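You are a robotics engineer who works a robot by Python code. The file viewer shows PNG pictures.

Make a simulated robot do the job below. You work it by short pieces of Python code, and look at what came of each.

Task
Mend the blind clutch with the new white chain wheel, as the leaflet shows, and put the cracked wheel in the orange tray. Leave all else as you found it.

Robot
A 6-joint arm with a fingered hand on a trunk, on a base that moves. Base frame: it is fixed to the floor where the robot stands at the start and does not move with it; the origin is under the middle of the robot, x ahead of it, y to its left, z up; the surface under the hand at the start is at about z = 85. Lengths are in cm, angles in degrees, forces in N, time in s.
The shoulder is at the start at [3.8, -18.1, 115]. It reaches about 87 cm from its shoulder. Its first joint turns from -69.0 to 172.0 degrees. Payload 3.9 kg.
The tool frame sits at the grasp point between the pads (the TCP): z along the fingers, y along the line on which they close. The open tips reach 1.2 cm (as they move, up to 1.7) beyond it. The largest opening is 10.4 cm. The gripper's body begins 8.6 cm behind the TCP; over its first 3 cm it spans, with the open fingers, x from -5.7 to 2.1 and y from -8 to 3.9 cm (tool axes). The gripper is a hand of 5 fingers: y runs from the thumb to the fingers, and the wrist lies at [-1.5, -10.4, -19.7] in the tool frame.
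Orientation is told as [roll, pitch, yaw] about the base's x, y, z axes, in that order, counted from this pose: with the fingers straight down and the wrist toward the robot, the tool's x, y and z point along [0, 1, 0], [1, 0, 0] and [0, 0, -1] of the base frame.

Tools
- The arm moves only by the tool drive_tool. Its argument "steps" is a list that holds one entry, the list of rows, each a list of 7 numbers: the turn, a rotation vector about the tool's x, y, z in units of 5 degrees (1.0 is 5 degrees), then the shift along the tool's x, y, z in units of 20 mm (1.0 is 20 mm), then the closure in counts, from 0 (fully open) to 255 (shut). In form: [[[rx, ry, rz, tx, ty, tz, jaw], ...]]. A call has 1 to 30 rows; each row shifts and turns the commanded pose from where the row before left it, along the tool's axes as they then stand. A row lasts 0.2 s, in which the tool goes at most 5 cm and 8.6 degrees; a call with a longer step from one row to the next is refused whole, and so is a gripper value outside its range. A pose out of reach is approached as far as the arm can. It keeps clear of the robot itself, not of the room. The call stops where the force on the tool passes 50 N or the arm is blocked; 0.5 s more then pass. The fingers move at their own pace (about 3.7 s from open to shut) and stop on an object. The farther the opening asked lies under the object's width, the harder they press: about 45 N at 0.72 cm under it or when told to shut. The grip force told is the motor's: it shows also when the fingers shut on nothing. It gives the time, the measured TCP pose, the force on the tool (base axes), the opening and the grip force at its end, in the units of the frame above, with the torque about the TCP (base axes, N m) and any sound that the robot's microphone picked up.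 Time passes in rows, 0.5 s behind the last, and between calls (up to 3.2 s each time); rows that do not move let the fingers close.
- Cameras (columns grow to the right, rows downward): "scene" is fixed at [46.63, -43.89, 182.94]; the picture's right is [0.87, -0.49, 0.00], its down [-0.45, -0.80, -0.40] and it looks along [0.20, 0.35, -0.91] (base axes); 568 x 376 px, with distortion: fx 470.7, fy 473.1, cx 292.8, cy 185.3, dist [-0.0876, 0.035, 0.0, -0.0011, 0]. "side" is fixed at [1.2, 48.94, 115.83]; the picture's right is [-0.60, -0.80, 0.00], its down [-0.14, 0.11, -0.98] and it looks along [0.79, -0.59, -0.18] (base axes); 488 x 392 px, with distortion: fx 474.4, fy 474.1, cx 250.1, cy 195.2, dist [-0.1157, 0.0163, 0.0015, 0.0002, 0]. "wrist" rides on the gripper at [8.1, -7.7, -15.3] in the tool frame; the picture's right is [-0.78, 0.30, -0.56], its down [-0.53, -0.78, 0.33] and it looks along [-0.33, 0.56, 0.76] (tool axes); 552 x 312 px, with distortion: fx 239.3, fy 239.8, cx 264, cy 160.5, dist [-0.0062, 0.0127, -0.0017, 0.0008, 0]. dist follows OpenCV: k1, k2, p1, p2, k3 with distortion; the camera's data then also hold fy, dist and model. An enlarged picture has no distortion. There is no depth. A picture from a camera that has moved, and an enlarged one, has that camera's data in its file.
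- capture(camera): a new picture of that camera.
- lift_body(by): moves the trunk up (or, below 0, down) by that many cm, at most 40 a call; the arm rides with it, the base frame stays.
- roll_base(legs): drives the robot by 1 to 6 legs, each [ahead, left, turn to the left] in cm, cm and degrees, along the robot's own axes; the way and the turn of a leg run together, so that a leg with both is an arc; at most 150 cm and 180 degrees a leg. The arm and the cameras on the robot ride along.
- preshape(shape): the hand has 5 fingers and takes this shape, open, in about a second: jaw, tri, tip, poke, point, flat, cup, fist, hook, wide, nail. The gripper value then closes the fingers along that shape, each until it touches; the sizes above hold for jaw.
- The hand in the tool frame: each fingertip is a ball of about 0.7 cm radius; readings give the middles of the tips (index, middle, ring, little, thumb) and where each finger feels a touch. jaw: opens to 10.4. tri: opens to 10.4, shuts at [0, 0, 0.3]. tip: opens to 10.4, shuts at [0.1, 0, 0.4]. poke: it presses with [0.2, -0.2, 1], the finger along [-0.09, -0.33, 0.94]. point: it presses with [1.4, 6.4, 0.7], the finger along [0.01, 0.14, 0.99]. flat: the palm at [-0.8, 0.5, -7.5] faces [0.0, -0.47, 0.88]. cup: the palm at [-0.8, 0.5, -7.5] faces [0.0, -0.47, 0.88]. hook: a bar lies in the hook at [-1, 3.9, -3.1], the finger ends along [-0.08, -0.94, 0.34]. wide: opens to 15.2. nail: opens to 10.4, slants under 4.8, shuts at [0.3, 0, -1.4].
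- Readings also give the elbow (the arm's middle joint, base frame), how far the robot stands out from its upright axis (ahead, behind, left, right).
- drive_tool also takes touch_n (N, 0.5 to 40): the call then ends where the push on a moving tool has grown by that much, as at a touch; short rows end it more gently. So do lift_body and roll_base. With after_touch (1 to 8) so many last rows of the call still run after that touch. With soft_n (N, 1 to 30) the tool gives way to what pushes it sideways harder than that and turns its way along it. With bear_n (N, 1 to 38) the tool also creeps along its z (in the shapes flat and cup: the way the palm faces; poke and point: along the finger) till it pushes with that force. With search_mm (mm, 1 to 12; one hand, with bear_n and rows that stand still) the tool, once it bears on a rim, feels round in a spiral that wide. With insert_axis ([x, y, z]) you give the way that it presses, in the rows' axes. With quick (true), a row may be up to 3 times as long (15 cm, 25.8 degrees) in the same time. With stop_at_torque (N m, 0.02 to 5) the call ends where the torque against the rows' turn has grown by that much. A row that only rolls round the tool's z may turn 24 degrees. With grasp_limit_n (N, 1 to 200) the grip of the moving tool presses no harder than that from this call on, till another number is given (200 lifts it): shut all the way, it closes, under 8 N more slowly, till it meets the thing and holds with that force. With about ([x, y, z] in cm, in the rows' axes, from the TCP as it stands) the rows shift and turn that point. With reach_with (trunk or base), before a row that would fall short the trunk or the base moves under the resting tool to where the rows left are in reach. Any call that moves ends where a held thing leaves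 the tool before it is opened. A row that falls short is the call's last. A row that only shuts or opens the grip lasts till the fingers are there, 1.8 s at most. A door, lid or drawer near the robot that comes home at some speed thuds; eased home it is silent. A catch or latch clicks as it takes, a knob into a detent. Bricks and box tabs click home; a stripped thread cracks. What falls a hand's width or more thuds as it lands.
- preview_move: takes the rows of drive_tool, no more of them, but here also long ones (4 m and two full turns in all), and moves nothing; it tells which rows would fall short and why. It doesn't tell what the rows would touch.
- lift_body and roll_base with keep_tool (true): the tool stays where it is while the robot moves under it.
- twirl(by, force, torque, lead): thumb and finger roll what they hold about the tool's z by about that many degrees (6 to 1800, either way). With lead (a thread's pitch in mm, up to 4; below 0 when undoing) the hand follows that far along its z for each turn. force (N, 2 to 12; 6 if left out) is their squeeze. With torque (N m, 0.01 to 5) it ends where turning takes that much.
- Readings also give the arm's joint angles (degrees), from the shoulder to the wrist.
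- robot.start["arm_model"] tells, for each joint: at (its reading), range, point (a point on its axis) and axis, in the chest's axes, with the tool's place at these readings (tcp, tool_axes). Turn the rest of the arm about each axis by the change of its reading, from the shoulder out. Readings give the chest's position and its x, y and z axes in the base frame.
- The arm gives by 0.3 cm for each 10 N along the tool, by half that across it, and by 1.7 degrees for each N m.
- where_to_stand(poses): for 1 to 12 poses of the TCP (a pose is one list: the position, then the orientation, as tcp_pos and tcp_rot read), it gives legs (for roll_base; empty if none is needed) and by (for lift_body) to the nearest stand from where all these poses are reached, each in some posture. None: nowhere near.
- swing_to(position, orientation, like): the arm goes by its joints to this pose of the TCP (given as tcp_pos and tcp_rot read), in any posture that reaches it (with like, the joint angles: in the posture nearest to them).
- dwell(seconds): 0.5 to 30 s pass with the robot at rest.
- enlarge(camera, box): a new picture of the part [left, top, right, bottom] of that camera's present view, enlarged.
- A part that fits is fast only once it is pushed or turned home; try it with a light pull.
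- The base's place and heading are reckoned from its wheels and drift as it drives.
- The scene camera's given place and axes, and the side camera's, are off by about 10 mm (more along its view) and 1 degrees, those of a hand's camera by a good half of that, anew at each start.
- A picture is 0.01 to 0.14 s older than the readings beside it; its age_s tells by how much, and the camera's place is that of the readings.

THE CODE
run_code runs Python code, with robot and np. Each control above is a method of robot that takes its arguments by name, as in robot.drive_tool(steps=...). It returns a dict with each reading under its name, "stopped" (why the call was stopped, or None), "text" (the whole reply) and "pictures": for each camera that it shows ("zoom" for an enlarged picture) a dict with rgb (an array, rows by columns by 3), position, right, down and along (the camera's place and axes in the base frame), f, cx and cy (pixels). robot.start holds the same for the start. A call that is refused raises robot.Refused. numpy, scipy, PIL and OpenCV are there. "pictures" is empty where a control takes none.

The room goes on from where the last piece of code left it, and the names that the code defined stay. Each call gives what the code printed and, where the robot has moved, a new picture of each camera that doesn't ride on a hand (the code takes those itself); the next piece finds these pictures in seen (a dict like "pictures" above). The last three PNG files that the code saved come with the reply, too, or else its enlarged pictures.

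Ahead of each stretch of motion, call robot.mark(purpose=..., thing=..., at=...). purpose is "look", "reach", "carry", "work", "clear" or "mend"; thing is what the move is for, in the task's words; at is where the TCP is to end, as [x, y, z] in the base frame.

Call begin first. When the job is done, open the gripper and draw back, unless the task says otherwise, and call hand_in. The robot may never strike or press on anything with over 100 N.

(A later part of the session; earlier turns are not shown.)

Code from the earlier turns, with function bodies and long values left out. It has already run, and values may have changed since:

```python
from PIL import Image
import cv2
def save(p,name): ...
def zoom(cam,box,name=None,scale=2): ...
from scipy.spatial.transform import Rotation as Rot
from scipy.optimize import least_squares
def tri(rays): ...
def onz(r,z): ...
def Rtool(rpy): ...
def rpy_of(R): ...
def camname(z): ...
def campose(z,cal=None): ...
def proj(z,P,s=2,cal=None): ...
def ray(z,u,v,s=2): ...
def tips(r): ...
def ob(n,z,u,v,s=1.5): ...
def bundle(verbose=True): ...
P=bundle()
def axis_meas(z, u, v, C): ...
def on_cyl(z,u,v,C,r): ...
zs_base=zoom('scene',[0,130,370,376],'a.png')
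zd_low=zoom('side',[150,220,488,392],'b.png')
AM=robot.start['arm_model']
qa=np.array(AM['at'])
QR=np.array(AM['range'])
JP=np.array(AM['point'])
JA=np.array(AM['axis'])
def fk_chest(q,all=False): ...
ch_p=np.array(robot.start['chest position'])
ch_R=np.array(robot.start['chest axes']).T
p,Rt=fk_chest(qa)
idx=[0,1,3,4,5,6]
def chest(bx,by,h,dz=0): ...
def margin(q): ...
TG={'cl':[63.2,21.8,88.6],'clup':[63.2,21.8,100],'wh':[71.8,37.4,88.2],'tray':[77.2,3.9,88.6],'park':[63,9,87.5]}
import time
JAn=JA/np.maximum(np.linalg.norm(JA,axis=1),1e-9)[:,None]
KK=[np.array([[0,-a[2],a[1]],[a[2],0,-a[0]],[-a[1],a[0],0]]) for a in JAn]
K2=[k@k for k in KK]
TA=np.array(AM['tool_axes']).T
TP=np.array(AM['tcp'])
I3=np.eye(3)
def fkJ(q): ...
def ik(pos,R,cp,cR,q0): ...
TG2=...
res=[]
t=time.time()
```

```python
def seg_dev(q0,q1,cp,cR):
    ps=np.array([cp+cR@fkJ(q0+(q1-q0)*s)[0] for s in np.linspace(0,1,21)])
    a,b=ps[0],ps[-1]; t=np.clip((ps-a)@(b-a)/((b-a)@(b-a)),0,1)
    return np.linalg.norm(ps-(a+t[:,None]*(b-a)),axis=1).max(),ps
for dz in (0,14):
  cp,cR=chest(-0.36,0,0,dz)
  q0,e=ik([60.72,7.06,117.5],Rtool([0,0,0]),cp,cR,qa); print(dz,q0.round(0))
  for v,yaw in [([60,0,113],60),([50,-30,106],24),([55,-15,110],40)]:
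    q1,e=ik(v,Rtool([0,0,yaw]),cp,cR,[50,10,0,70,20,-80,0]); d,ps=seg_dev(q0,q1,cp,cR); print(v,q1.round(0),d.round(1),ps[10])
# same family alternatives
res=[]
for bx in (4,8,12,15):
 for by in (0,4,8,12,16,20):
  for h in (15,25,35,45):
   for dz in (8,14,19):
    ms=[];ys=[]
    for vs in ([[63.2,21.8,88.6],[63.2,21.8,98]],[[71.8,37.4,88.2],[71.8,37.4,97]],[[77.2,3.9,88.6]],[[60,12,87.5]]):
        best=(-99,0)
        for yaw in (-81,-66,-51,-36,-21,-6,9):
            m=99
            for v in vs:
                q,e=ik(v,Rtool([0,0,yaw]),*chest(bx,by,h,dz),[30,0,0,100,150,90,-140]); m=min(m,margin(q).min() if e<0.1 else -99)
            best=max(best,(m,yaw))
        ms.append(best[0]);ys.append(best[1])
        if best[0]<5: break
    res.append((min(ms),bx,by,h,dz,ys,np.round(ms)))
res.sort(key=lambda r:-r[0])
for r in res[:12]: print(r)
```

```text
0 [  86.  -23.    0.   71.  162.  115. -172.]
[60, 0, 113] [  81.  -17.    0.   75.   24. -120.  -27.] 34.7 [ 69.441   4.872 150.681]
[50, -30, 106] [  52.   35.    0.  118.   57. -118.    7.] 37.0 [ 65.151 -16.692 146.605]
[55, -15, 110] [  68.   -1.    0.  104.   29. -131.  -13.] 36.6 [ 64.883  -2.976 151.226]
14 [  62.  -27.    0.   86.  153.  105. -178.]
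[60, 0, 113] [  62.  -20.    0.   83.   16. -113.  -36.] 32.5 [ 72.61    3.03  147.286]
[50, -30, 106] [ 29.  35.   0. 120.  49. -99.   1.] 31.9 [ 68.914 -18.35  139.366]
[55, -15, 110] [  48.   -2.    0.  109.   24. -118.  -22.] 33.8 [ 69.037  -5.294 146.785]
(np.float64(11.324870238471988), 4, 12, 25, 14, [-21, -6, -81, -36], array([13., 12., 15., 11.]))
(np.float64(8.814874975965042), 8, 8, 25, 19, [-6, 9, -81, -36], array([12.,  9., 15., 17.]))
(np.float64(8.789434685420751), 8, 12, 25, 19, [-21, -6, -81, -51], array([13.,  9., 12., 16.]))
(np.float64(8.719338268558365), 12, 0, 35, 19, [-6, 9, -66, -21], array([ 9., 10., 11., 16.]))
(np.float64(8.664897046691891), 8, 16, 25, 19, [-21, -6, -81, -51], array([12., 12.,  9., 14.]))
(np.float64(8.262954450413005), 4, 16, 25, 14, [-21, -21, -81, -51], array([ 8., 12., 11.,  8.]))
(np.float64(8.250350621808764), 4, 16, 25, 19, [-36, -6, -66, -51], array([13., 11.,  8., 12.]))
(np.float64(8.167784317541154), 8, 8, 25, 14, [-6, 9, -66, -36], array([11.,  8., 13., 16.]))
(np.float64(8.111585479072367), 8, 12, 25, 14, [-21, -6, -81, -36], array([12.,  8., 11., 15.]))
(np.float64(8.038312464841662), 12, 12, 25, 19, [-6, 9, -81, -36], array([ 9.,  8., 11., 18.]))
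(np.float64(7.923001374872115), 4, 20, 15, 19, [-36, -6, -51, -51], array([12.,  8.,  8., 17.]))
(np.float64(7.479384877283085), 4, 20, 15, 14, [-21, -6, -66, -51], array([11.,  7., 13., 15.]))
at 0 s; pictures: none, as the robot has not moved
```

```python
for v,yaw in [([60,-3,106],60),([61,0,106],65),([61,-2,108],60)]:
    q=np.array([50,10,0,70,20,-80,0.]); print(v,yaw)
    for st in [(-0.36,0,0,0),(-0.36,0,0,14),(1.2,2,11,14),(3,4,22,14),(4.5,6,34,14),(6,8,45,14)]:
        q,e=ik(v,Rtool([0,0,yaw]),*chest(*st),q); cp,cR=chest(*st); print('  ',st,q[idx].round(0),round(e,1),margin(q).min().round(0),(cp+cR@fkJ(q)[3][2]).round(0))
print(robot.where_to_stand(poses=[v+[0,0,y] for v,y in TG2])['text'])
```

```text
[60, -3, 106] 60
   (-0.36, 0, 0, 0) [  70.  -15.   83.   23. -119.  -31.] 0.0 -4.0 [ 34. -10. 104.]
   (-0.36, 0, 0, 14) [  54.  -16.   85.   18. -108.  -41.] 0.0 7.0 [ 29.  -9. 110.]
   (1.2, 2, 11, 14) [  46.    3.  102.   32. -112.  -30.] 0.0 3.0 [ 32. -12. 106.]
   (3, 4, 22, 14) [  32.   34.  118.   57. -101.  -10.] 0.0 14.0 [ 34. -23. 106.]
   (4.5, 6, 34, 14) [  9.  75. 128.  79. -68.   7.] 6.8 16.0 [ 39. -31. 120.]
   (6, 8, 45, 14) [  3.  81. 139.  81. -68.  17.] 21.4 5.0 [ 47. -23. 124.]
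[61, 0, 106] 65
   (-0.36, 0, 0, 0) [  73.  -17.   75.   24. -116.  -35.] 0.0 -1.0 [ 34.  -8. 105.]
   (-0.36, 0, 0, 14) [  57.  -18.   77.   18. -106.  -44.] 0.0 5.0 [ 30.  -8. 112.]
   (1.2, 2, 11, 14) [  49.   -1.   96.   30. -112.  -35.] 0.0 3.0 [ 33. -10. 107.]
   (3, 4, 22, 14) [  37.   25.  113.   52. -107.  -18.] 0.0 8.0 [ 36. -18. 105.]
   (4.5, 6, 34, 14) [ -7. 100. 125.  89. -38.   5.] 2.9 19.0 [ 40. -31. 134.]
   (6, 8, 45, 14) [ -8. 106. 127.  88. -47.  17.] 13.0 17.0 [ 48. -21. 137.]
[61, -2, 108] 60
   (-0.36, 0, 0, 0) [  74.  -15.   78.   23. -118.  -31.] 0.0 -3.0 [ 35.  -9. 106.]
   (-0.36, 0, 0, 14) [  57.  -16.   81.   18. -108.  -40.] 0.0 7.0 [ 31.  -9. 112.]
   (1.2, 2, 11, 14) [  50.    1.   99.   31. -114.  -29.] 0.0 1.0 [ 33. -11. 107.]
   (3, 4, 22, 14) [  37.   30.  116.   55. -106.  -11.] 0.0 9.0 [ 36. -20. 106.]
   (4.5, 6, 34, 14) [ 14.  74. 126.  80. -73.   7.] 4.7 18.0 [ 39. -31. 120.]
   (6, 8, 45, 14) [  9.  81. 137.  81. -73.  19.] 19.3 7.0 [ 47. -23. 124.]
legs: [[22.5, 22.5, 0.0], [0.0, 0.0, 15.0]]
by: 10.0
at 0 s; pictures: scene, side
```

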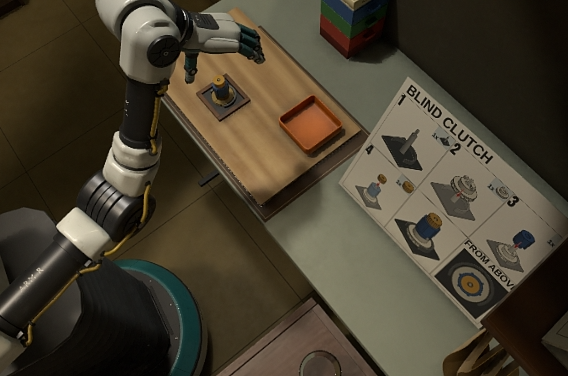

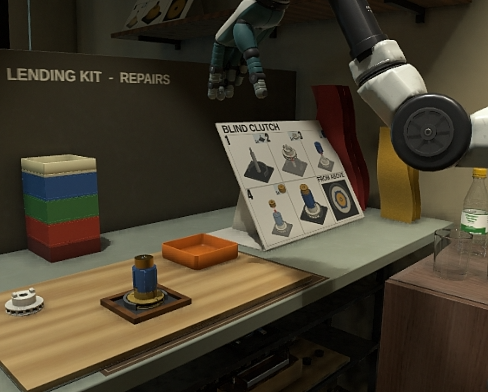

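```python
TG3=[([63.2,21.8,88.6],69),([63.2,21.8,105],69),([63.2,21.8,93.4],104),([63.2,21.8,93.4],34),([71.8,37.4,88.2],69),([71.8,37.4,98],69),([77.2,3.9,88.6],40),([77.2,3.9,97],40),([61,33,87.5],69),([74.5,24,88.5],69)]
for st in [(6,16,36,14),(8,18,30,14),(6,20,32,14),(8,16,36,15),(7,14,38,15)]:
    print(st)
    for v,yaw in TG3:
        q,e=ik(v,Rtool([0,0,yaw]),*chest(*st),[30,10,0,100,20,-80,0]); cp,cR=chest(*st)
        print('   ',v,yaw,q[idx].round(0),round(e,1),margin(q).min().round(0),np.linalg.svd(fkJ(q)[2])[1][-1].round(1),(cp+cR@fkJ(q)[3][2]).round(0))
for v,rpy in [([64,-2,105],[0,0,59]),([63,-2,104],[0,0,59])]:
  for dz in (0,14):
    q,e=ik(v,Rtool(rpy),*chest(-0.36,0,0,dz),[50,10,0,70,20,-80,0]);print(v,dz,q.round(0))
```

```text
(6, 16, 36, 14)
    [63.2, 21.8, 88.6] 69 [ 15.  26. 107.  43. -80. -23.] 0.0 35.0 8.2 [ 35.  -4. 100.]
    [63.2, 21.8, 105] 69 [ 28.  37. 120.  55. -97.  -6.] 0.0 18.0 5.6 [ 42.  -5. 105.]
    [63.2, 21.8, 93.4] 104 [ 27.  31.  99.  66. -98. -52.] 0.0 17.0 8.2 [ 41.  -2. 104.]
    [63.2, 21.8, 93.4] 34 [ 15.  15. 116.  12. -88.   8.] 0.0 27.0 7.4 [32.  2. 98.]
    [71.8, 37.4, 88.2] 69 [ 46.   5.  65.  25. -74. -36.] 0.0 28.0 8.5 [ 41.  15. 106.]
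    [71.8, 37.4, 98] 69 [ 50.   6.  75.  25. -88. -30.] 0.0 27.0 9.8 [ 42.  16. 107.]
    [77.2, 3.9, 88.6] 40 [ 15.  49.  84.  55. -59. -10.] 0.0 56.0 6.9 [ 40. -13. 108.]
    [77.2, 3.9, 97] 40 [ 15.  59.  93.  61. -63.  -1.] 0.0 51.0 5.1 [ 41. -16. 113.]
    [61, 33, 87.5] 69 [ 24.   3.  98.  22. -84. -29.] 0.0 26.0 9.7 [31. 10. 98.]
    [74.5, 24, 88.5] 69 [ 37.  23.  75.  43. -78. -38.] 0.0 37.0 8.6 [ 42.   4. 104.]
(8, 18, 30, 14)
    [63.2, 21.8, 88.6] 69 [ 17.  18. 108.  39. -85. -29.] 0.0 30.0 8.4 [33. -0. 99.]
    [63.2, 21.8, 105] 69 [  31.   25.  121.   50. -106.  -12.] 0.0 9.0 5.9 [ 41.  -0. 103.]
    [63.2, 21.8, 93.4] 104 [  29.   23.  100.   60. -105.  -54.] 0.0 10.0 8.6 [ 40.   1. 102.]
    [63.2, 21.8, 93.4] 34 [ 16.   6. 117.   8. -90.  -1.] 0.0 25.0 7.6 [30.  6. 97.]
    [71.8, 37.4, 88.2] 69 [ 44.  -1.  67.  22. -76. -38.] 0.0 22.0 9.1 [ 40.  16. 105.]
    [71.8, 37.4, 98] 69 [ 49.  -1.  77.  21. -90. -33.] 0.0 22.0 10.4 [ 42.  17. 107.]
    [77.2, 3.9, 88.6] 40 [ 20.  42.  85.  50. -64. -14.] 0.0 51.0 7.8 [ 39. -10. 106.]
    [77.2, 3.9, 97] 40 [ 22.  50.  94.  55. -72.  -7.] 0.0 43.0 6.4 [ 41. -13. 109.]
    [61, 33, 87.5] 69 [ 23.  -5.  99.  18. -87. -35.] 0.0 18.0 9.6 [30. 13. 98.]
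    [74.5, 24, 88.5] 69 [ 38.  16.  77.  39. -81. -41.] 0.0 34.0 9.2 [ 42.   6. 104.]
(6, 20, 32, 14)
    [63.2, 21.8, 88.6] 69 [ 15.  27. 106.  46. -81. -27.] 0.0 34.0 8.2 [ 34.  -2. 100.]
    [63.2, 21.8, 105] 69 [ 28.  38. 119.  59. -97.  -9.] 0.0 18.0 5.7 [ 41.  -4. 106.]
    [63.2, 21.8, 93.4] 104 [  28.   30.   98.   67. -101.  -55.] 0.0 14.0 8.2 [ 40.  -0. 104.]
    [63.2, 21.8, 93.4] 34 [ 15.  17. 117.  16. -87.   6.] 0.0 27.0 7.2 [31.  3. 98.]
    [71.8, 37.4, 88.2] 69 [ 45.   4.  67.  26. -76. -39.] 0.0 27.0 8.7 [ 40.  17. 105.]
    [71.8, 37.4, 98] 69 [ 49.   5.  77.  26. -90. -32.] 0.0 25.0 10.0 [ 42.  17. 107.]
    [77.2, 3.9, 88.6] 40 [ 20.  47.  80.  56. -61. -17.] 0.0 54.0 6.9 [ 39.  -9. 108.]
    [77.2, 3.9, 97] 40 [ 21.  55.  89.  61. -68.  -9.] 0.0 47.0 5.7 [ 40. -12. 112.]
    [61, 33, 87.5] 69 [ 23.   3. 100.  24. -86. -32.] 0.0 26.0 9.6 [31. 12. 98.]
    [74.5, 24, 88.5] 69 [ 38.  22.  74.  44. -79. -42.] 0.0 36.0 8.4 [ 42.   6. 105.]
(8, 16, 36, 15)
    [63.2, 21.8, 88.6] 69 [ 11.  25. 110.  41. -79. -23.] 0.0 34.0 8.0 [ 35.  -4. 100.]
    [63.2, 21.8, 105] 69 [ 24.  37. 124.  55. -96.  -4.] 0.0 19.0 5.2 [ 43.  -6. 106.]
    [63.2, 21.8, 93.4] 104 [ 23.  31. 103.  65. -97. -50.] 0.0 18.0 8.0 [ 41.  -3. 104.]
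    [63.2, 21.8, 93.4] 34 [ 12.  12. 119.   9. -87.   8.] 0.0 25.0 7.2 [31.  2. 98.]
    [71.8, 37.4, 88.2] 69 [ 42.   4.  70.  24. -74. -34.] 0.0 27.0 9.4 [ 41.  15. 105.]
    [71.8, 37.4, 98] 69 [ 46.   4.  81.  23. -89. -29.] 0.0 26.0 10.6 [ 43.  16. 107.]
    [77.2, 3.9, 88.6] 40 [  9.  51.  89.  54. -56.  -6.] 0.0 55.0 6.8 [ 40. -15. 109.]
    [77.2, 3.9, 97] 40 [  7.  64.  98.  62. -58.   4.] 0.0 46.0 4.4 [ 42. -18. 115.]
    [61, 33, 87.5] 69 [ 21.   1. 101.  20. -83. -30.] 0.0 24.0 9.5 [31. 10. 99.]
    [74.5, 24, 88.5] 69 [ 33.  22.  80.  42. -77. -36.] 0.0 38.0 9.2 [ 43.   3. 104.]
(7, 14, 38, 15)
    [63.2, 21.8, 88.6] 69 [ 13.  25. 108.  41. -78. -22.] 0.0 36.0 8.2 [ 35.  -5. 100.]
    [63.2, 21.8, 105] 69 [ 25.  36. 122.  53. -96.  -4.] 0.0 19.0 5.5 [ 43.  -6. 106.]
    [63.2, 21.8, 93.4] 104 [ 25.  30. 101.  64. -96. -50.] 0.0 19.0 8.2 [ 41.  -4. 104.]
    [63.2, 21.8, 93.4] 34 [ 14.  13. 116.   9. -87.   9.] 0.0 28.0 7.5 [32.  1. 98.]
    [71.8, 37.4, 88.2] 69 [ 44.   5.  65.  24. -72. -34.] 0.0 28.0 8.7 [ 41.  14. 106.]
    [71.8, 37.4, 98] 69 [ 48.   5.  77.  23. -86. -28.] 0.0 28.0 10.1 [ 43.  15. 108.]
    [77.2, 3.9, 88.6] 40 [ 10.  50.  88.  53. -56.  -4.] 0.0 56.0 6.9 [ 41. -15. 109.]
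    [77.2, 3.9, 97] 40 [  8.  63.  97.  60. -58.   5.] 0.0 47.0 4.5 [ 42. -19. 115.]
    [61, 33, 87.5] 69 [ 22.   2.  98.  20. -82. -28.] 0.0 25.0 9.8 [32.  9. 99.]
    [74.5, 24, 88.5] 69 [ 35.  22.  77.  42. -76. -36.] 0.0 39.0 8.9 [ 43.   3. 105.]
[64, -2, 105] 0 [  75.  -14.    0.   69.   22. -110.  -34.]
[64, -2, 105] 14 [ 59. -15.   0.  71.  19. -99. -42.]
[63, -2, 104] 0 [  72.  -15.    0.   73.   22. -112.  -34.]
[63, -2, 104] 14 [  57.  -15.    0.   74.   18. -100.  -42.]
at 0 s; pictures: none, as the robot has not moved
```

```python
robot.mark(purpose='reach',thing='brass nut of the blind clutch',at=[63.2,21.8,93.4])
try:
    r=robot.swing_to(position=[63.5,-2,105],orientation=[0,0,59],like=[73,-14,0,71,22,-111,-34]); print(r['text'])
except robot.Refused as e: print('refused',e)
```

```text
refused it found no way there; nothing moved
at 0 s; pictures: scene, side
```

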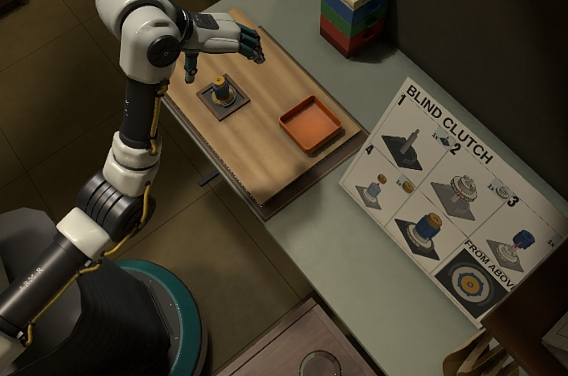

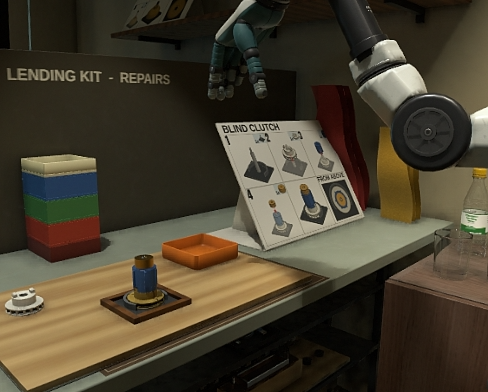

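```python
from scipy.optimize import minimize
cp,cR=ch_p,ch_R
q1,e=ik([63.5,-2,105],Rtool([0,0,59]),cp,cR,[73,-14,0,71,22,-111,-34])
def cost(x):
    qm=np.zeros(7); qm[idx]=x
    d1,p1=seg_dev(qa,qm,cp,cR); d2,p2=seg_dev(qm,q1,cp,cR); ps=np.vstack([p1,p2])
    L=np.linalg.norm(np.diff(ps,axis=0),axis=1).sum()
    return L+5*max(0,ps[:,0].max()-70)+5*max(0,104-ps[:,2].min())+3*max(0,-12-qm[1])+3*max(0,qm[3]-125)+0.02*(np.abs(qm-qa).sum()+np.abs(qm-q1).sum())
s=minimize(cost,[35,-10,110,90,-5,-100],method='Nelder-Mead',options=dict(maxfev=1500)); qm=np.zeros(7); qm[idx]=s.x
d1,p1=seg_dev(qa,qm,cp,cR); d2,p2=seg_dev(qm,q1,cp,cR); print(qm,s.fun,d1,d2); print(p1[::4],p2[::4])
p,Rt,J,pts=fkJ(qm); print(cp+cR@p,rpy_of(cR@Rt),np.linalg.svd(J)[1],(cp+pts@cR.T))
for s_ in np.linspace(0,1,6): print(np.linalg.det(fkJ(qa+(qm-qa)*s_)[2])/1e6,np.linalg.det(fkJ(qm+(q1-qm)*s_)[2])/1e6)
```

```text
[  18.714  -12.       0.     120.929   91.99    -4.661 -120.684] 104.65737277094374 12.563370732561658 9.143439179898866
[[ 60.42    6.92  117.689]
 [ 69.571  -0.204 114.287]
 [ 73.109  -8.888 112.986]
 [ 71.4   -15.17  113.259]
 [ 66.565 -16.452 113.383]
 [ 60.64  -13.019 110.836]] [[ 60.64  -13.019 110.836]
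 [ 64.778  -4.13  112.628]
 [ 67.473   2.756 110.664]
 [ 68.435   5.386 106.902]
 [ 67.226   3.291 104.197]
 [ 63.505  -1.998 104.999]]
[ 60.64  -13.019 110.836] [-124.114  -75.386  110.861] [79.928 40.003 28.585 22.476 11.795  0.471] [[  3.829 -11.23  115.016]
 [  3.833 -18.2   115.017]
 [ 13.874 -11.326  84.091]
 [ 22.964 -11.822  88.571]
 [ 42.147 -12.718  98.258]
 [ 46.101 -12.867 102.084]]
236.43412677256356 -11.406725678980246
265.88480026969756 -101.19266147149
245.26205516347156 -197.6298815470516
176.77858426833302 -271.3828457164761
80.24137641935489 -302.19183918684683
-11.406725678980246 -284.0552768731689
at 0 s; pictures: none, as the robot has not moved
```

```python
za=zoom('scene',[370,60,460,120]); zb=zoom('side',[190,100,270,165])
Image.fromarray(np.hstack([za['rgb'][:377],zb['rgb'][:377]])).save('a.png')
for qm in ([32,-10,0,118,88,-18,-108],[36,-12,0,116,85,-20,-105],[30,-8,0,122,85,-20,-105]):
    qm=np.array(qm,float)
    d1,p1=seg_dev(qa,qm,cp,cR); d2,p2=seg_dev(qm,q1,cp,cR); print(qm,d1,d2); print(p1[::4].round(0).tolist(),p2[::4].round(0).tolist())
    p,Rt,J,pts=fkJ(qm); print(cp+cR@p,rpy_of(cR@Rt),np.linalg.svd(J)[1],(cp+pts@cR.T)[2])
```

```text
[  32.  -10.    0.  118.   88.  -18. -108.] 13.257395760204792 10.288514227347752
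[[60.0, 7.0, 118.0], [70.0, -1.0, 118.0], [74.0, -10.0, 121.0], [72.0, -15.0, 124.0], [66.0, -13.0, 126.0], [61.0, -8.0, 122.0]] [[61.0, -8.0, 122.0], [65.0, -1.0, 120.0], [67.0, 4.0, 115.0], [68.0, 5.0, 110.0], [67.0, 3.0, 106.0], [64.0, -2.0, 105.0]]
[ 61.145  -7.928 121.527] [-138.688  -63.706  139.856] [80.714 40.934 27.545 23.283 12.27   2.179] [ 20.808 -12.46   87.03 ]
[  36.  -12.    0.  116.   85.  -20. -105.] 12.98653998207052 10.665735757884255
[[60.0, 7.0, 118.0], [71.0, -0.0, 119.0], [74.0, -9.0, 123.0], [72.0, -13.0, 127.0], [67.0, -12.0, 129.0], [62.0, -6.0, 124.0]] [[62.0, -6.0, 124.0], [65.0, 0.0, 122.0], [68.0, 5.0, 117.0], [68.0, 5.0, 111.0], [67.0, 3.0, 106.0], [64.0, -2.0, 105.0]]
[ 61.694  -6.427 124.084] [-140.13   -62.595  143.553] [81.425 42.18  27.249 23.076 12.472  2.521] [ 22.609 -11.326  88.473]
[  30.   -8.    0.  122.   85.  -20. -105.] 14.743739701898134 9.231819240804924
[[60.0, 7.0, 118.0], [71.0, -1.0, 118.0], [74.0, -11.0, 121.0], [71.0, -16.0, 125.0], [65.0, -14.0, 126.0], [59.0, -9.0, 122.0]] [[59.0, -9.0, 122.0], [64.0, -2.0, 119.0], [67.0, 2.0, 114.0], [68.0, 4.0, 109.0], [67.0, 2.0, 106.0], [64.0, -2.0, 105.0]]
[ 59.269  -8.669 121.575] [-135.038  -60.674  136.329] [79.324 39.486 27.842 23.356 11.653  2.503] [ 19.895 -13.601  86.289]
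at 0 s; pictures: a.png
```

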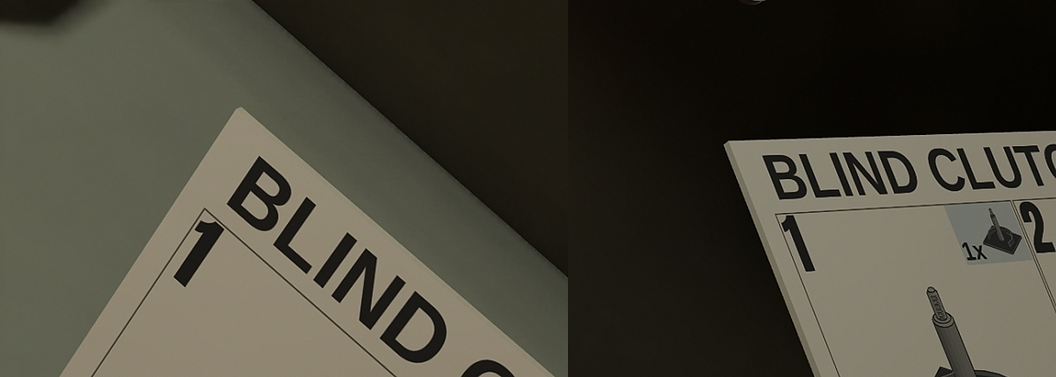

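```python
lf=tri([ray(za,242,108,1),ray(zb,729-568,141,1)]); print(lf)
qm=np.array([36,-12,0,116,85,-20,-105.]); p,Rt,J,pts=fkJ(qm)
assert lf[0][0]>84 and lf[0][2]<116
try:
    r=robot.swing_to(position=(cp+cR@p).tolist(),orientation=rpy_of(cR@Rt).tolist(),like=qm.tolist()); print(r['text'])
    if not r['stopped']:
        r=robot.swing_to(position=[63.5,-2,105],orientation=[0,0,59],like=q1.tolist()); print(r['text'])
except robot.Refused as e: print('refused',e)
```

```text
(array([ 90.407,  -8.482, 111.668]), [0.05, 0.05])
refused it found no way there; nothing moved
at 0 s; pictures: scene, side
```

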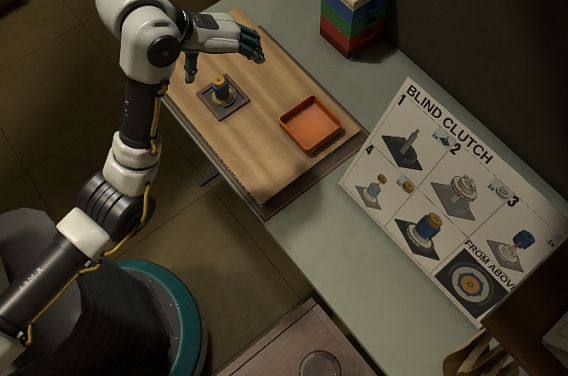

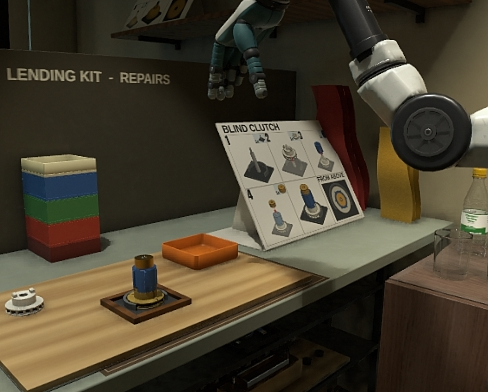

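```python
def row(p0,R0_,p1,R1,jaw):
    return [*(np.degrees(Rot.from_matrix(R0_.T@R1).as_rotvec())/5),*(R0_.T@(np.array(p1)-p0)/2),jaw]
ps=np.array(robot.start['tcp_pos']);Rs=Rtool(robot.start['tcp_rot'])
for pos,R in [(cp+cR@p,cR@Rt),([63.5,-2,105],Rtool([0,0,59])),([62,0,112],Rtool([0,0,-15]))]:
    r=robot.preview_move(steps=[[[float(x) for x in row(ps,Rs,pos,R,0)]]]); print(r['text']); print(r.keys())
```

```text
would fall short: row 1 (row 1: joint 2, 5, 6 at its end (1 is at the shoulder); short by 14.9 cm and 112.0 degrees; another posture of the arm reaches the last pose; with reach_with the robot looks for a place from which the rows are in reach)
fingertips at the last pose, as now bent (base frame): [[59.6, -4.3, 129.3], [59.6, -5.9, 129.9], [59.3, -7.5, 130.3], [57.6, -9.2, 129.9], [63.8, -8.1, 119.1]]
dict_keys(['stopped', 'text', 'would fall short', 'fingertips at the last pose, as now bent (base frame)', 'pictures'])
would fall short: row 1 (row 1: joint 2, 4, 5, 6 at its end (1 is at the shoulder); short by 15.5 cm and 59.0 degrees; another posture of the arm reaches the last pose; with reach_with the robot looks for a place from which the rows are in reach)
fingertips at the last pose, as now bent (base frame): [[65.8, 3.2, 104.8], [67.3, 2.4, 104.7], [68.8, 1.5, 105.1], [69.9, 0.6, 107.1], [60.3, -7.2, 104.9]]
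dict_keys(['stopped', 'text', 'would fall short', 'fingertips at the last pose, as now bent (base frame)', 'pictures'])
would fall short: row 1 (row 1: joint 2, 5, 6 at its end (1 is at the shoulder); short by 7.9 cm and 14.0 degrees; the last pose is in reach with the trunk moved by 5.0 cm; with reach_with the robot looks for a place from which the rows are in reach)
fingertips at the last pose, as now bent (base frame): [[67.6, -1.0, 111.9], [67.2, -2.7, 111.8], [66.8, -4.3, 112.2], [66.2, -5.7, 114.1], [56.1, 1.4, 111.9]]
dict_keys(['stopped', 'text', 'would fall short', 'fingertips at the last pose, as now bent (base frame)', 'pictures'])
at 0 s; pictures: scene, side
```

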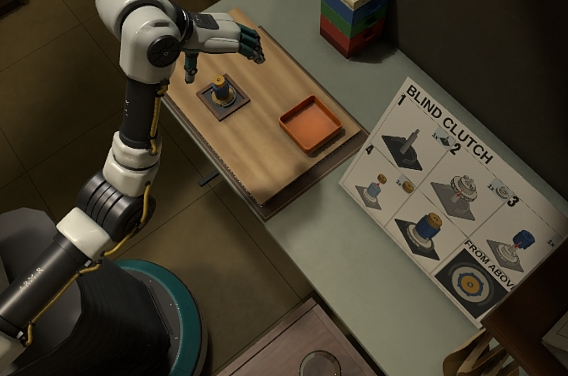

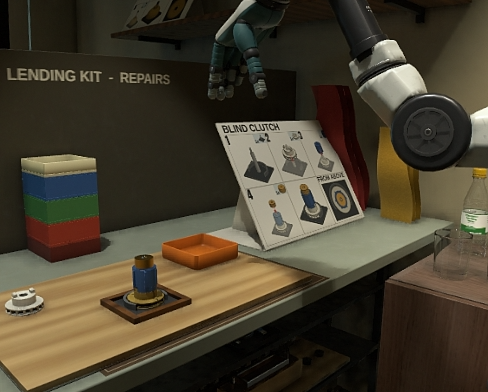

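```python
done=False
for qm in ([44,-3,0,110,85,-25,-100],[52,0,0,100,85,-28,-100]):
    qm=np.array(qm,float); p,Rt,J,pts=fkJ(qm)
    d1,p1=seg_dev(qa,qm,cp,cR); d2,p2=seg_dev(qm,q1,cp,cR); print(qm,d1,d2); print(p1[::4].round(0).tolist(),p2[::4].round(0).tolist())
    try:
        r=robot.swing_to(position=(cp+cR@p).tolist(),orientation=rpy_of(cR@Rt).tolist(),like=qm.tolist()); print(r['text']); done=True; break
    except robot.Refused as e: print('refused',e)
if done and not r['stopped']:
    try:
        r=robot.swing_to(position=[63.5,-2,105],orientation=[0,0,59],like=q1.tolist()); print(r['text'])
    except robot.Refused as e: print('refused',e)
```

```text
[  44.   -3.    0.  110.   85.  -25. -100.] 12.902998983366585 8.728159428325045
[[60.0, 7.0, 118.0], [71.0, -2.0, 120.0], [75.0, -12.0, 126.0], [73.0, -16.0, 131.0], [68.0, -13.0, 132.0], [64.0, -8.0, 126.0]] [[64.0, -8.0, 126.0], [67.0, -2.0, 123.0], [69.0, 1.0, 117.0], [70.0, 2.0, 111.0], [68.0, 1.0, 107.0], [64.0, -2.0, 105.0]]
refused it found no way there; nothing moved
[  52.    0.    0.  100.   85.  -28. -100.] 11.723394338069214 8.004148491292929
[[60.0, 7.0, 118.0], [72.0, -3.0, 121.0], [76.0, -12.0, 127.0], [74.0, -16.0, 133.0], [71.0, -13.0, 134.0], [69.0, -8.0, 127.0]] [[69.0, -8.0, 127.0], [71.0, -3.0, 123.0], [71.0, 0.0, 118.0], [71.0, 2.0, 112.0], [68.0, 0.0, 107.0], [64.0, -2.0, 105.0]]
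refused it found no way there; nothing moved
at 0 s; pictures: scene, side
```

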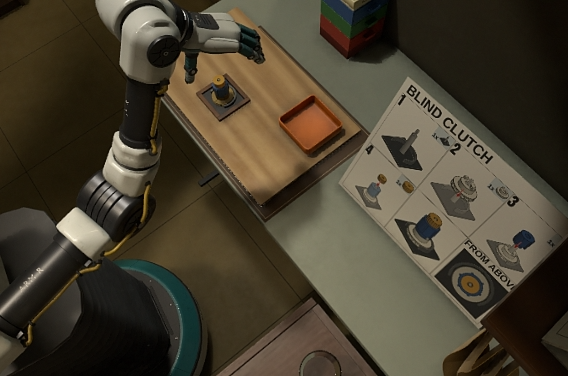

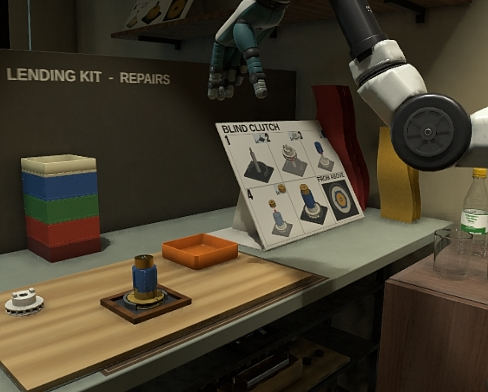

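```python
def jpath_rows(qs,p0,R0_,cp,cR,jaw=0,maxdeg=8.3,maxcm=4):
    # dense joint path -> rows
    rows=[];used=[];pp,Rp=np.array(p0),R0_
    off=np.array(p0)-(cp+cR@fkJ(qs[0])[0])
    poses=[]
    for q in qs:
        p,Rt,_,_=fkJ(q); U,_,Vt=np.linalg.svd(cR@Rt); poses.append((cp+cR@p+off,U@Vt))
    for i in range(1,len(qs)):
        nxt=poses[min(i+1,len(qs)-1)]; rr=row(pp,Rp,*nxt,jaw)
        if i==len(qs)-1 or np.linalg.norm(rr[:3])*5>maxdeg or np.linalg.norm(rr[3:6])*2>maxcm:
            rows.append([float(x) for x in row(pp,Rp,*poses[i],jaw)]); pp,Rp=poses[i]; used.append(qs[i])
    return rows,used
qm=np.array([38,-8,0,114,87,-10,-108.])
qs=[qa+(qm-qa)*s for s in np.linspace(0,1,200)]+[qm+(q1-qm)*s for s in np.linspace(0,1,200)[1:]]
rows,used=jpath_rows(qs,ps,Rs,cp,cR); print(len(rows))
for i,q in enumerate(used): print(i+1,q.round(0),round(np.linalg.det(fkJ(q)[2])/1e6))
print(robot.preview_move(steps=[rows[:30]])['text'])
```

```text
35
1 [  84.  -22.    0.   73.  158.  110. -169.] 248
2 [  81.  -21.    0.   75.  155.  104. -166.] 257
3 [  79.  -21.    0.   77.  152.   98. -164.] 264
4 [  77.  -20.    0.   79.  148.   93. -161.] 269
5 [  75.  -19.    0.   81.  144.   86. -157.] 271
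6 [  72.  -19.    0.   84.  141.   80. -154.] 269
7 [  70.  -18.    0.   86.  137.   74. -151.] 264
8 [  67.  -17.    0.   88.  133.   67. -147.] 255
9 [  65.  -16.    0.   90.  129.   60. -144.] 240
10 [  62.  -15.    0.   93.  125.   53. -140.] 222
11 [  59.  -14.    0.   95.  120.   45. -136.] 198
12 [  56.  -14.    0.   98.  116.   38. -133.] 170
13 [  53.  -13.    0.  101.  111.   30. -128.] 136
14 [  50.  -12.    0.  103.  106.   22. -124.] 100
15 [  47.  -11.    0.  106.  101.   13. -120.] 62
16 [  44.  -10.    0.  109.   96.    5. -116.] 25
17 [  41.   -9.    0.  112.   91.   -3. -112.] -10
18 [  38.   -8.    0.  114.   86.  -11. -107.] -41
19 [  41.   -9.    0.  110.   81.  -19. -102.] -76
20 [ 44.  -9.   0. 107.  77. -26. -96.] -109
21 [ 46.  -9.   0. 104.  72. -33. -91.] -143
22 [ 48. -10.   0. 102.  68. -40. -86.] -173
23 [ 51. -10.   0.  99.  64. -46. -81.] -201
24 [ 53. -11.   0.  96.  60. -53. -77.] -228
25 [ 55. -11.   0.  93.  56. -59. -72.] -249
26 [ 57. -12.   0.  91.  52. -65. -68.] -267
27 [ 60. -12.   0.  88.  48. -71. -63.] -282
28 [ 62. -12.   0.  86.  44. -77. -59.] -292
29 [ 64. -13.   0.  83.  41. -82. -55.] -299
30 [ 66. -13.   0.  81.  37. -88. -51.] -303
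31 [ 68. -13.   0.  79.  34. -94. -47.] -304
32 [ 70. -14.   0.  76.  30. -99. -42.] -301
33 [  71.  -14.    0.   74.   27. -104.  -39.] -296
34 [  73.  -14.    0.   72.   23. -109.  -35.] -288
35 [  74.  -15.    0.   71.   22. -111.  -33.] -284
every row is in reach
fingertips at the last pose, as now bent (base frame): [[69.5, 8.1, 109.8], [71.0, 7.5, 110.3], [72.3, 6.7, 111.2], [72.6, 5.3, 113.2], [67.2, -2.3, 104.9]]
at 0 s; pictures: scene, side
```

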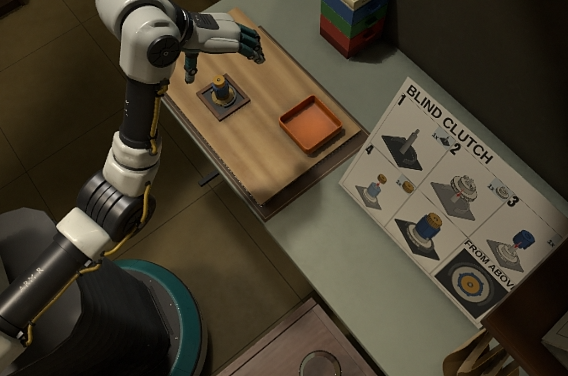

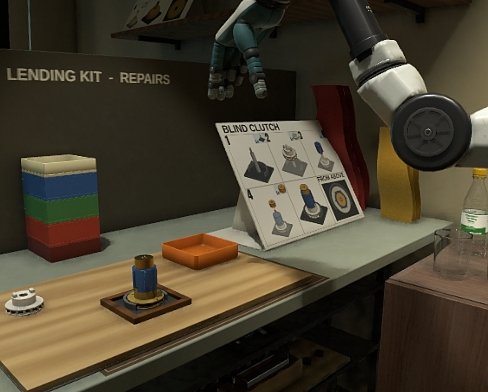

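```python
def bez(qm,n): 
    c=2*qm-0.5*(qa+q1); return [(1-s)**2*qa+2*s*(1-s)*c+s*s*q1 for s in np.linspace(0,1,n)]
def cost(x,show=False):
    qm=np.zeros(7); qm[idx]=x; F=[fkJ(q) for q in bez(qm,25)]
    pp=np.array([cp+cR@f[0] for f in F]); L=np.linalg.norm(np.diff(pp,axis=0),axis=1).sum()
    A=sum(np.degrees(np.linalg.norm(cv2.Rodrigues(F[i][1].T@F[i+1][1])[0])) for i in range(24))
    if show: print(L,A,pp[::3].round(0).tolist())
    return L+1.5*A+5*max(0,pp[:,0].max()-73)+5*max(0,104-pp[:,2].min())+5*max(0,-8-qm[1])+5*max(0,38-qm[0])+3*max(0,qm[3]-122)
s=minimize(cost,[38,-8,114,87,0,-100],method='Nelder-Mead',options=dict(maxfev=1500)); qm=np.zeros(7); qm[idx]=s.x; print(qm); cost(s.x,True)
rows,used=jpath_rows(bez(qm,800),ps,Rs,cp,cR,maxdeg=8.55); print(len(rows))
def compose(rows,p,R):
    p=np.array(p,float)
    for r_ in rows: p=p+R@np.array(r_[3:6])*2; R=R@Rot.from_rotvec(np.radians(np.array(r_[:3])*5)).as_matrix()
    return p,R
pe,Re=compose(rows,ps,Rs); print(pe,rpy_of(Re))
p29,R29=compose(rows[:29],ps,Rs)
print(robot.preview_move(steps=[rows[:29]+[[float(x) for x in row(p29,R29,pe,Re,0)]]])['text'])
for i,q in enumerate(used[::3]): print(q.round(0),round(np.linalg.det(fkJ(q)[2])/1e6))
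```

```text
[  38.      -8.       0.      92.236  123.065   -0.001 -125.166]
67.44824124674292 240.89135565980712 [[60.0, 7.0, 118.0], [71.0, 0.0, 108.0], [75.0, -7.0, 104.0], [75.0, -11.0, 105.0], [73.0, -8.0, 109.0], [70.0, 0.0, 110.0], [67.0, 7.0, 106.0], [66.0, 6.0, 101.0], [64.0, -2.0, 105.0]]
31
[ 63.805  -1.858 104.81 ] [-0. -0. 59.]
every row is in reach
fingertips at the last pose, as now bent (base frame): [[66.1, 3.3, 104.6], [67.6, 2.5, 104.5], [69.1, 1.6, 105.0], [70.3, 0.7, 106.9], [60.6, -7.0, 104.8]]
[  81.  -21.    0.   74.  161.  109. -171.] 252
[  67.  -17.    0.   80.  158.   87. -165.] 278
[  52.  -13.    0.   87.  150.   57. -154.] 245
[  42.  -10.    0.   91.  139.   28. -141.] 154
[  38.   -8.    0.   92.  124.    1. -126.] 32
[  39.   -8.    0.   91.  107.  -24. -109.] -98
[ 43.  -8.   0.  89.  89. -47. -92.] -207
[ 49.  -9.   0.  85.  70. -67. -76.] -274
[ 58. -11.   0.  80.  52. -85. -59.] -300
[  67.  -13.    0.   75.   34. -101.  -44.] -297
[  74.  -15.    0.   71.   22. -111.  -33.] -284
at 0 s; pictures: scene, side
```

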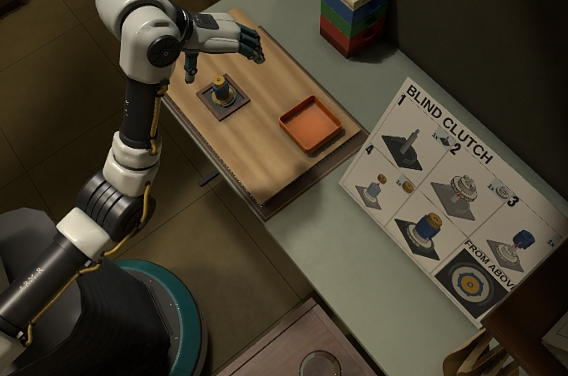

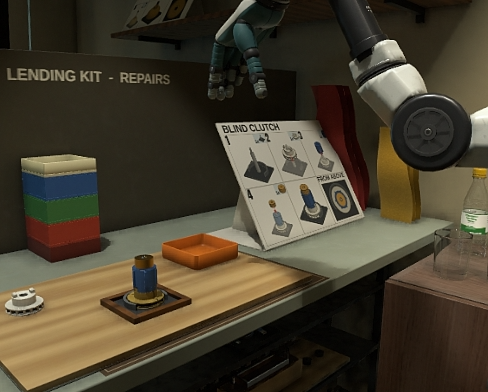

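```python
robot.mark(purpose='reach',thing='brass nut of the blind clutch',at=[63.2,21.8,93.4])
S=robot.lift_body(by=14); print(S['text'])
cp=np.array(S['chest position']); cR=np.array(S['chest axes']).T
qs0=np.array(S['joint angles']); ps=np.array(S['tcp_pos']); Rs=Rtool(S['tcp_rot'])
print(cp+cR@fkJ(qs0)[0])
ch_p=cp.copy(); ch_R=cR.copy()
for st in [(6,17,33,0),(9,19,33,0)]:
    print(st)
    for v,yaw in TG3:
        q,e=ik(v,Rtool([0,0,yaw]),*chest(*st),[30,10,0,100,20,-80,0])
        print('   ',v,yaw,q[idx].round(0),round(e,1),margin(q).min().round(0),np.linalg.svd(fkJ(q)[2])[1][-1].round(1))
```

```text
clock: 2.4
tcp_pos: [60.54, 6.99, 131.39]
tcp_rot: [-0.1, 0.0, 0.0]
ft_force: [0.6, -0.4, 1.8]
moment: [0.04, 0.01, 0.01]
width: 10.36
gripper_force: 0.1
shape: jaw
fingertips: [[0.53, 5.85, 0.27], [-1.11, 5.86, 0.36], [-2.82, 5.82, -0.02], [-4.25, 5.67, -1.82], [0.07, -5.9, 0.11]]
joint angles: [82.5, -21.1, 0.0, 64.2, 164.0, 110.1, -170.5]
elbow: [32.42, -6.12, 128.4]
trunk travel left (down, up): [-39.8, 5.9]
robot x, y, heading: [-0.36, -0.03, 0.2]
stands out: [68.2, 28.4, 28.4, 28.4]
chest position: [-2.5, 0.01, 129.48]
chest axes: [[0.9999, 0.0, -0.0123], [0.0, 1.0, 0.0007], [0.0123, -0.0007, 0.9999]]
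[ 60.256   7.106 131.489]
(6, 17, 33, 0)
    [63.2, 21.8, 88.6] 69 [ 17.  20.  98.  40. -82. -30.] 0.0 33.0 9.3
    [63.2, 21.8, 105] 69 [  30.   26.  112.   48. -102.  -15.] 0.0 13.0 7.0
    [63.2, 21.8, 93.4] 104 [  30.   23.   89.   59. -102.  -59.] 0.0 13.0 8.8
    [63.2, 21.8, 93.4] 34 [ 16.  10. 108.  10. -86.   2.] 0.0 29.0 8.6
    [71.8, 37.4, 88.2] 69 [ 49.   2.  49.  25. -68. -41.] 0.0 25.0 5.9
    [71.8, 37.4, 98] 69 [ 51.   3.  63.  23. -83. -34.] 0.0 26.0 8.0
    [77.2, 3.9, 88.6] 40 [ 23.  40.  74.  49. -64. -19.] 0.0 51.0 7.2
    [77.2, 3.9, 97] 40 [ 24.  46.  83.  51. -73. -12.] 0.0 42.0 6.9
    [61, 33, 87.5] 69 [ 24.   0.  90.  21. -82. -33.] 0.0 23.0 10.4
    [74.5, 24, 88.5] 69 [ 41.  18.  61.  40. -75. -45.] 0.0 40.0 7.0
(9, 19, 33, 0)
    [63.2, 21.8, 88.6] 69 [ 10.  23. 107.  42. -81. -26.] 0.0 34.0 8.4
    [63.2, 21.8, 105] 69 [  23.   33.  120.   54. -100.   -9.] 0.0 15.0 5.8
    [63.2, 21.8, 93.4] 104 [  22.   28.   99.   64. -101.  -54.] 0.0 14.0 8.4
    [63.2, 21.8, 93.4] 34 [ 10.  12. 116.  11. -88.   5.] 0.0 27.0 7.5
    [71.8, 37.4, 88.2] 69 [ 39.   3.  66.  24. -74. -37.] 0.0 26.0 8.7
    [71.8, 37.4, 98] 69 [ 44.   3.  76.  24. -88. -31.] 0.0 26.0 10.1
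    [77.2, 3.9, 88.6] 40 [ 12.  46.  83.  53. -61. -13.] 0.0 54.0 7.2
    [77.2, 3.9, 97] 40 [ 13.  55.  92.  58. -67.  -5.] 0.0 48.0 5.8
    [61, 33, 87.5] 69 [ 18.   0.  99.  21. -85. -32.] 0.0 23.0 9.7
    [74.5, 24, 88.5] 69 [ 32.  20.  75.  42. -78. -40.] 0.0 37.0 8.7
at 2 s; pictures: scene, side
```

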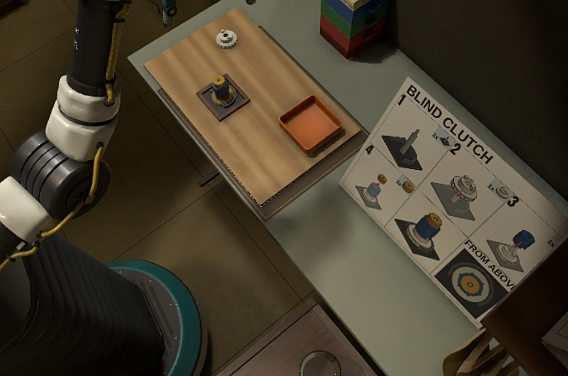

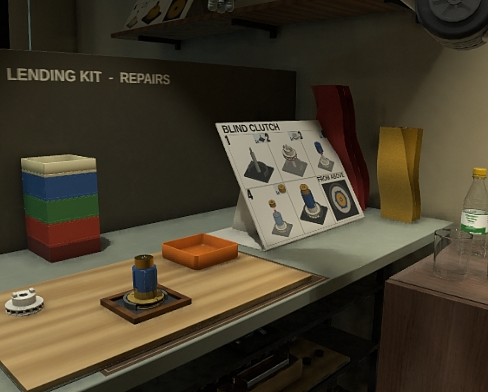

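```python
zs_wheel=zoom('scene',[182,10,272,70],'a.png')
zw2=zoom('wrist',[0,125,115,215],'b.png')
q1,e=ik([62,-1,106],Rtool([0,0,59]),cp,cR,[60,-14,0,71,22,-100,-34]); print(q1)
def bez(qm,n): 
    c=2*qm-0.5*(qs0+q1); return [(1-s)**2*qs0+2*s*(1-s)*c+s*s*q1 for s in np.linspace(0,1,n)]
s=minimize(cost,[38,-8,92,120,0,-120],method='Nelder-Mead',options=dict(maxfev=1500)); qm=np.zeros(7); qm[idx]=s.x; print(qm); cost(s.x,True)
rows,used=jpath_rows(bez(qm,1500),ps,Rs,cp,cR,maxdeg=8.55); print(len(rows))
pe,Re=compose(rows,ps,Rs); print(pe,rpy_of(Re))
print(robot.preview_move(steps=[rows[:30]])['text'])
for i,q in enumerate(used[::3]): print(q.round(0),round(np.linalg.det(fkJ(q)[2])/1e6))
print(proj(zs_wheel,P['wh']),[proj(zw2,P[n]) for n in ('A','B','C','D','nut')])
```

```text
[ 55.687 -15.401   0.     68.244  18.154 -98.001 -41.481]
[  38.      -8.       0.      59.177  130.071    0.001 -136.026]
71.23861016351015 190.72208588075972 [[60.0, 7.0, 131.0], [70.0, 3.0, 116.0], [75.0, -2.0, 105.0], [77.0, -5.0, 101.0], [76.0, -3.0, 101.0], [73.0, 3.0, 102.0], [67.0, 9.0, 102.0], [63.0, 8.0, 100.0], [62.0, -1.0, 106.0]]
28
[ 62.279  -1.118 105.902] [-0.003 -0.001 59.   ]
every row is in reach
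fingertips at the last pose, as now bent (base frame): [[64.7, 4.0, 105.8], [66.2, 3.2, 105.7], [67.7, 2.4, 106.1], [68.8, 1.4, 108.0], [59.1, -6.3, 105.9]]
[  79.  -20.    0.   64.  164.  105. -170.] 260
[  68.  -17.    0.   62.  163.   86. -168.] 277
[  57.  -13.    0.   60.  160.   64. -164.] 256
[  44.   -9.    0.   59.  147.   28. -151.] 148
[  38.   -8.    0.   59.  128.   -3. -134.] 11
[  37.   -8.    0.   60.  108.  -28. -116.] -109
[ 39.  -9.   0.  62.  85. -50. -97.] -206
[ 44. -11.   0.  64.  61. -69. -77.] -270
[ 50. -13.   0.  66.  37. -86. -57.] -299
[ 56. -15.   0.  68.  18. -98. -41.] -307
[552.153 317.101] [array([666.018, 307.715]), array([1029.669,  430.991]), array([887.651, 719.573]), array([473.102, 613.418]), array([776.479, 464.205])]
at 2 s; pictures: scene, side, a.png, b.png
```

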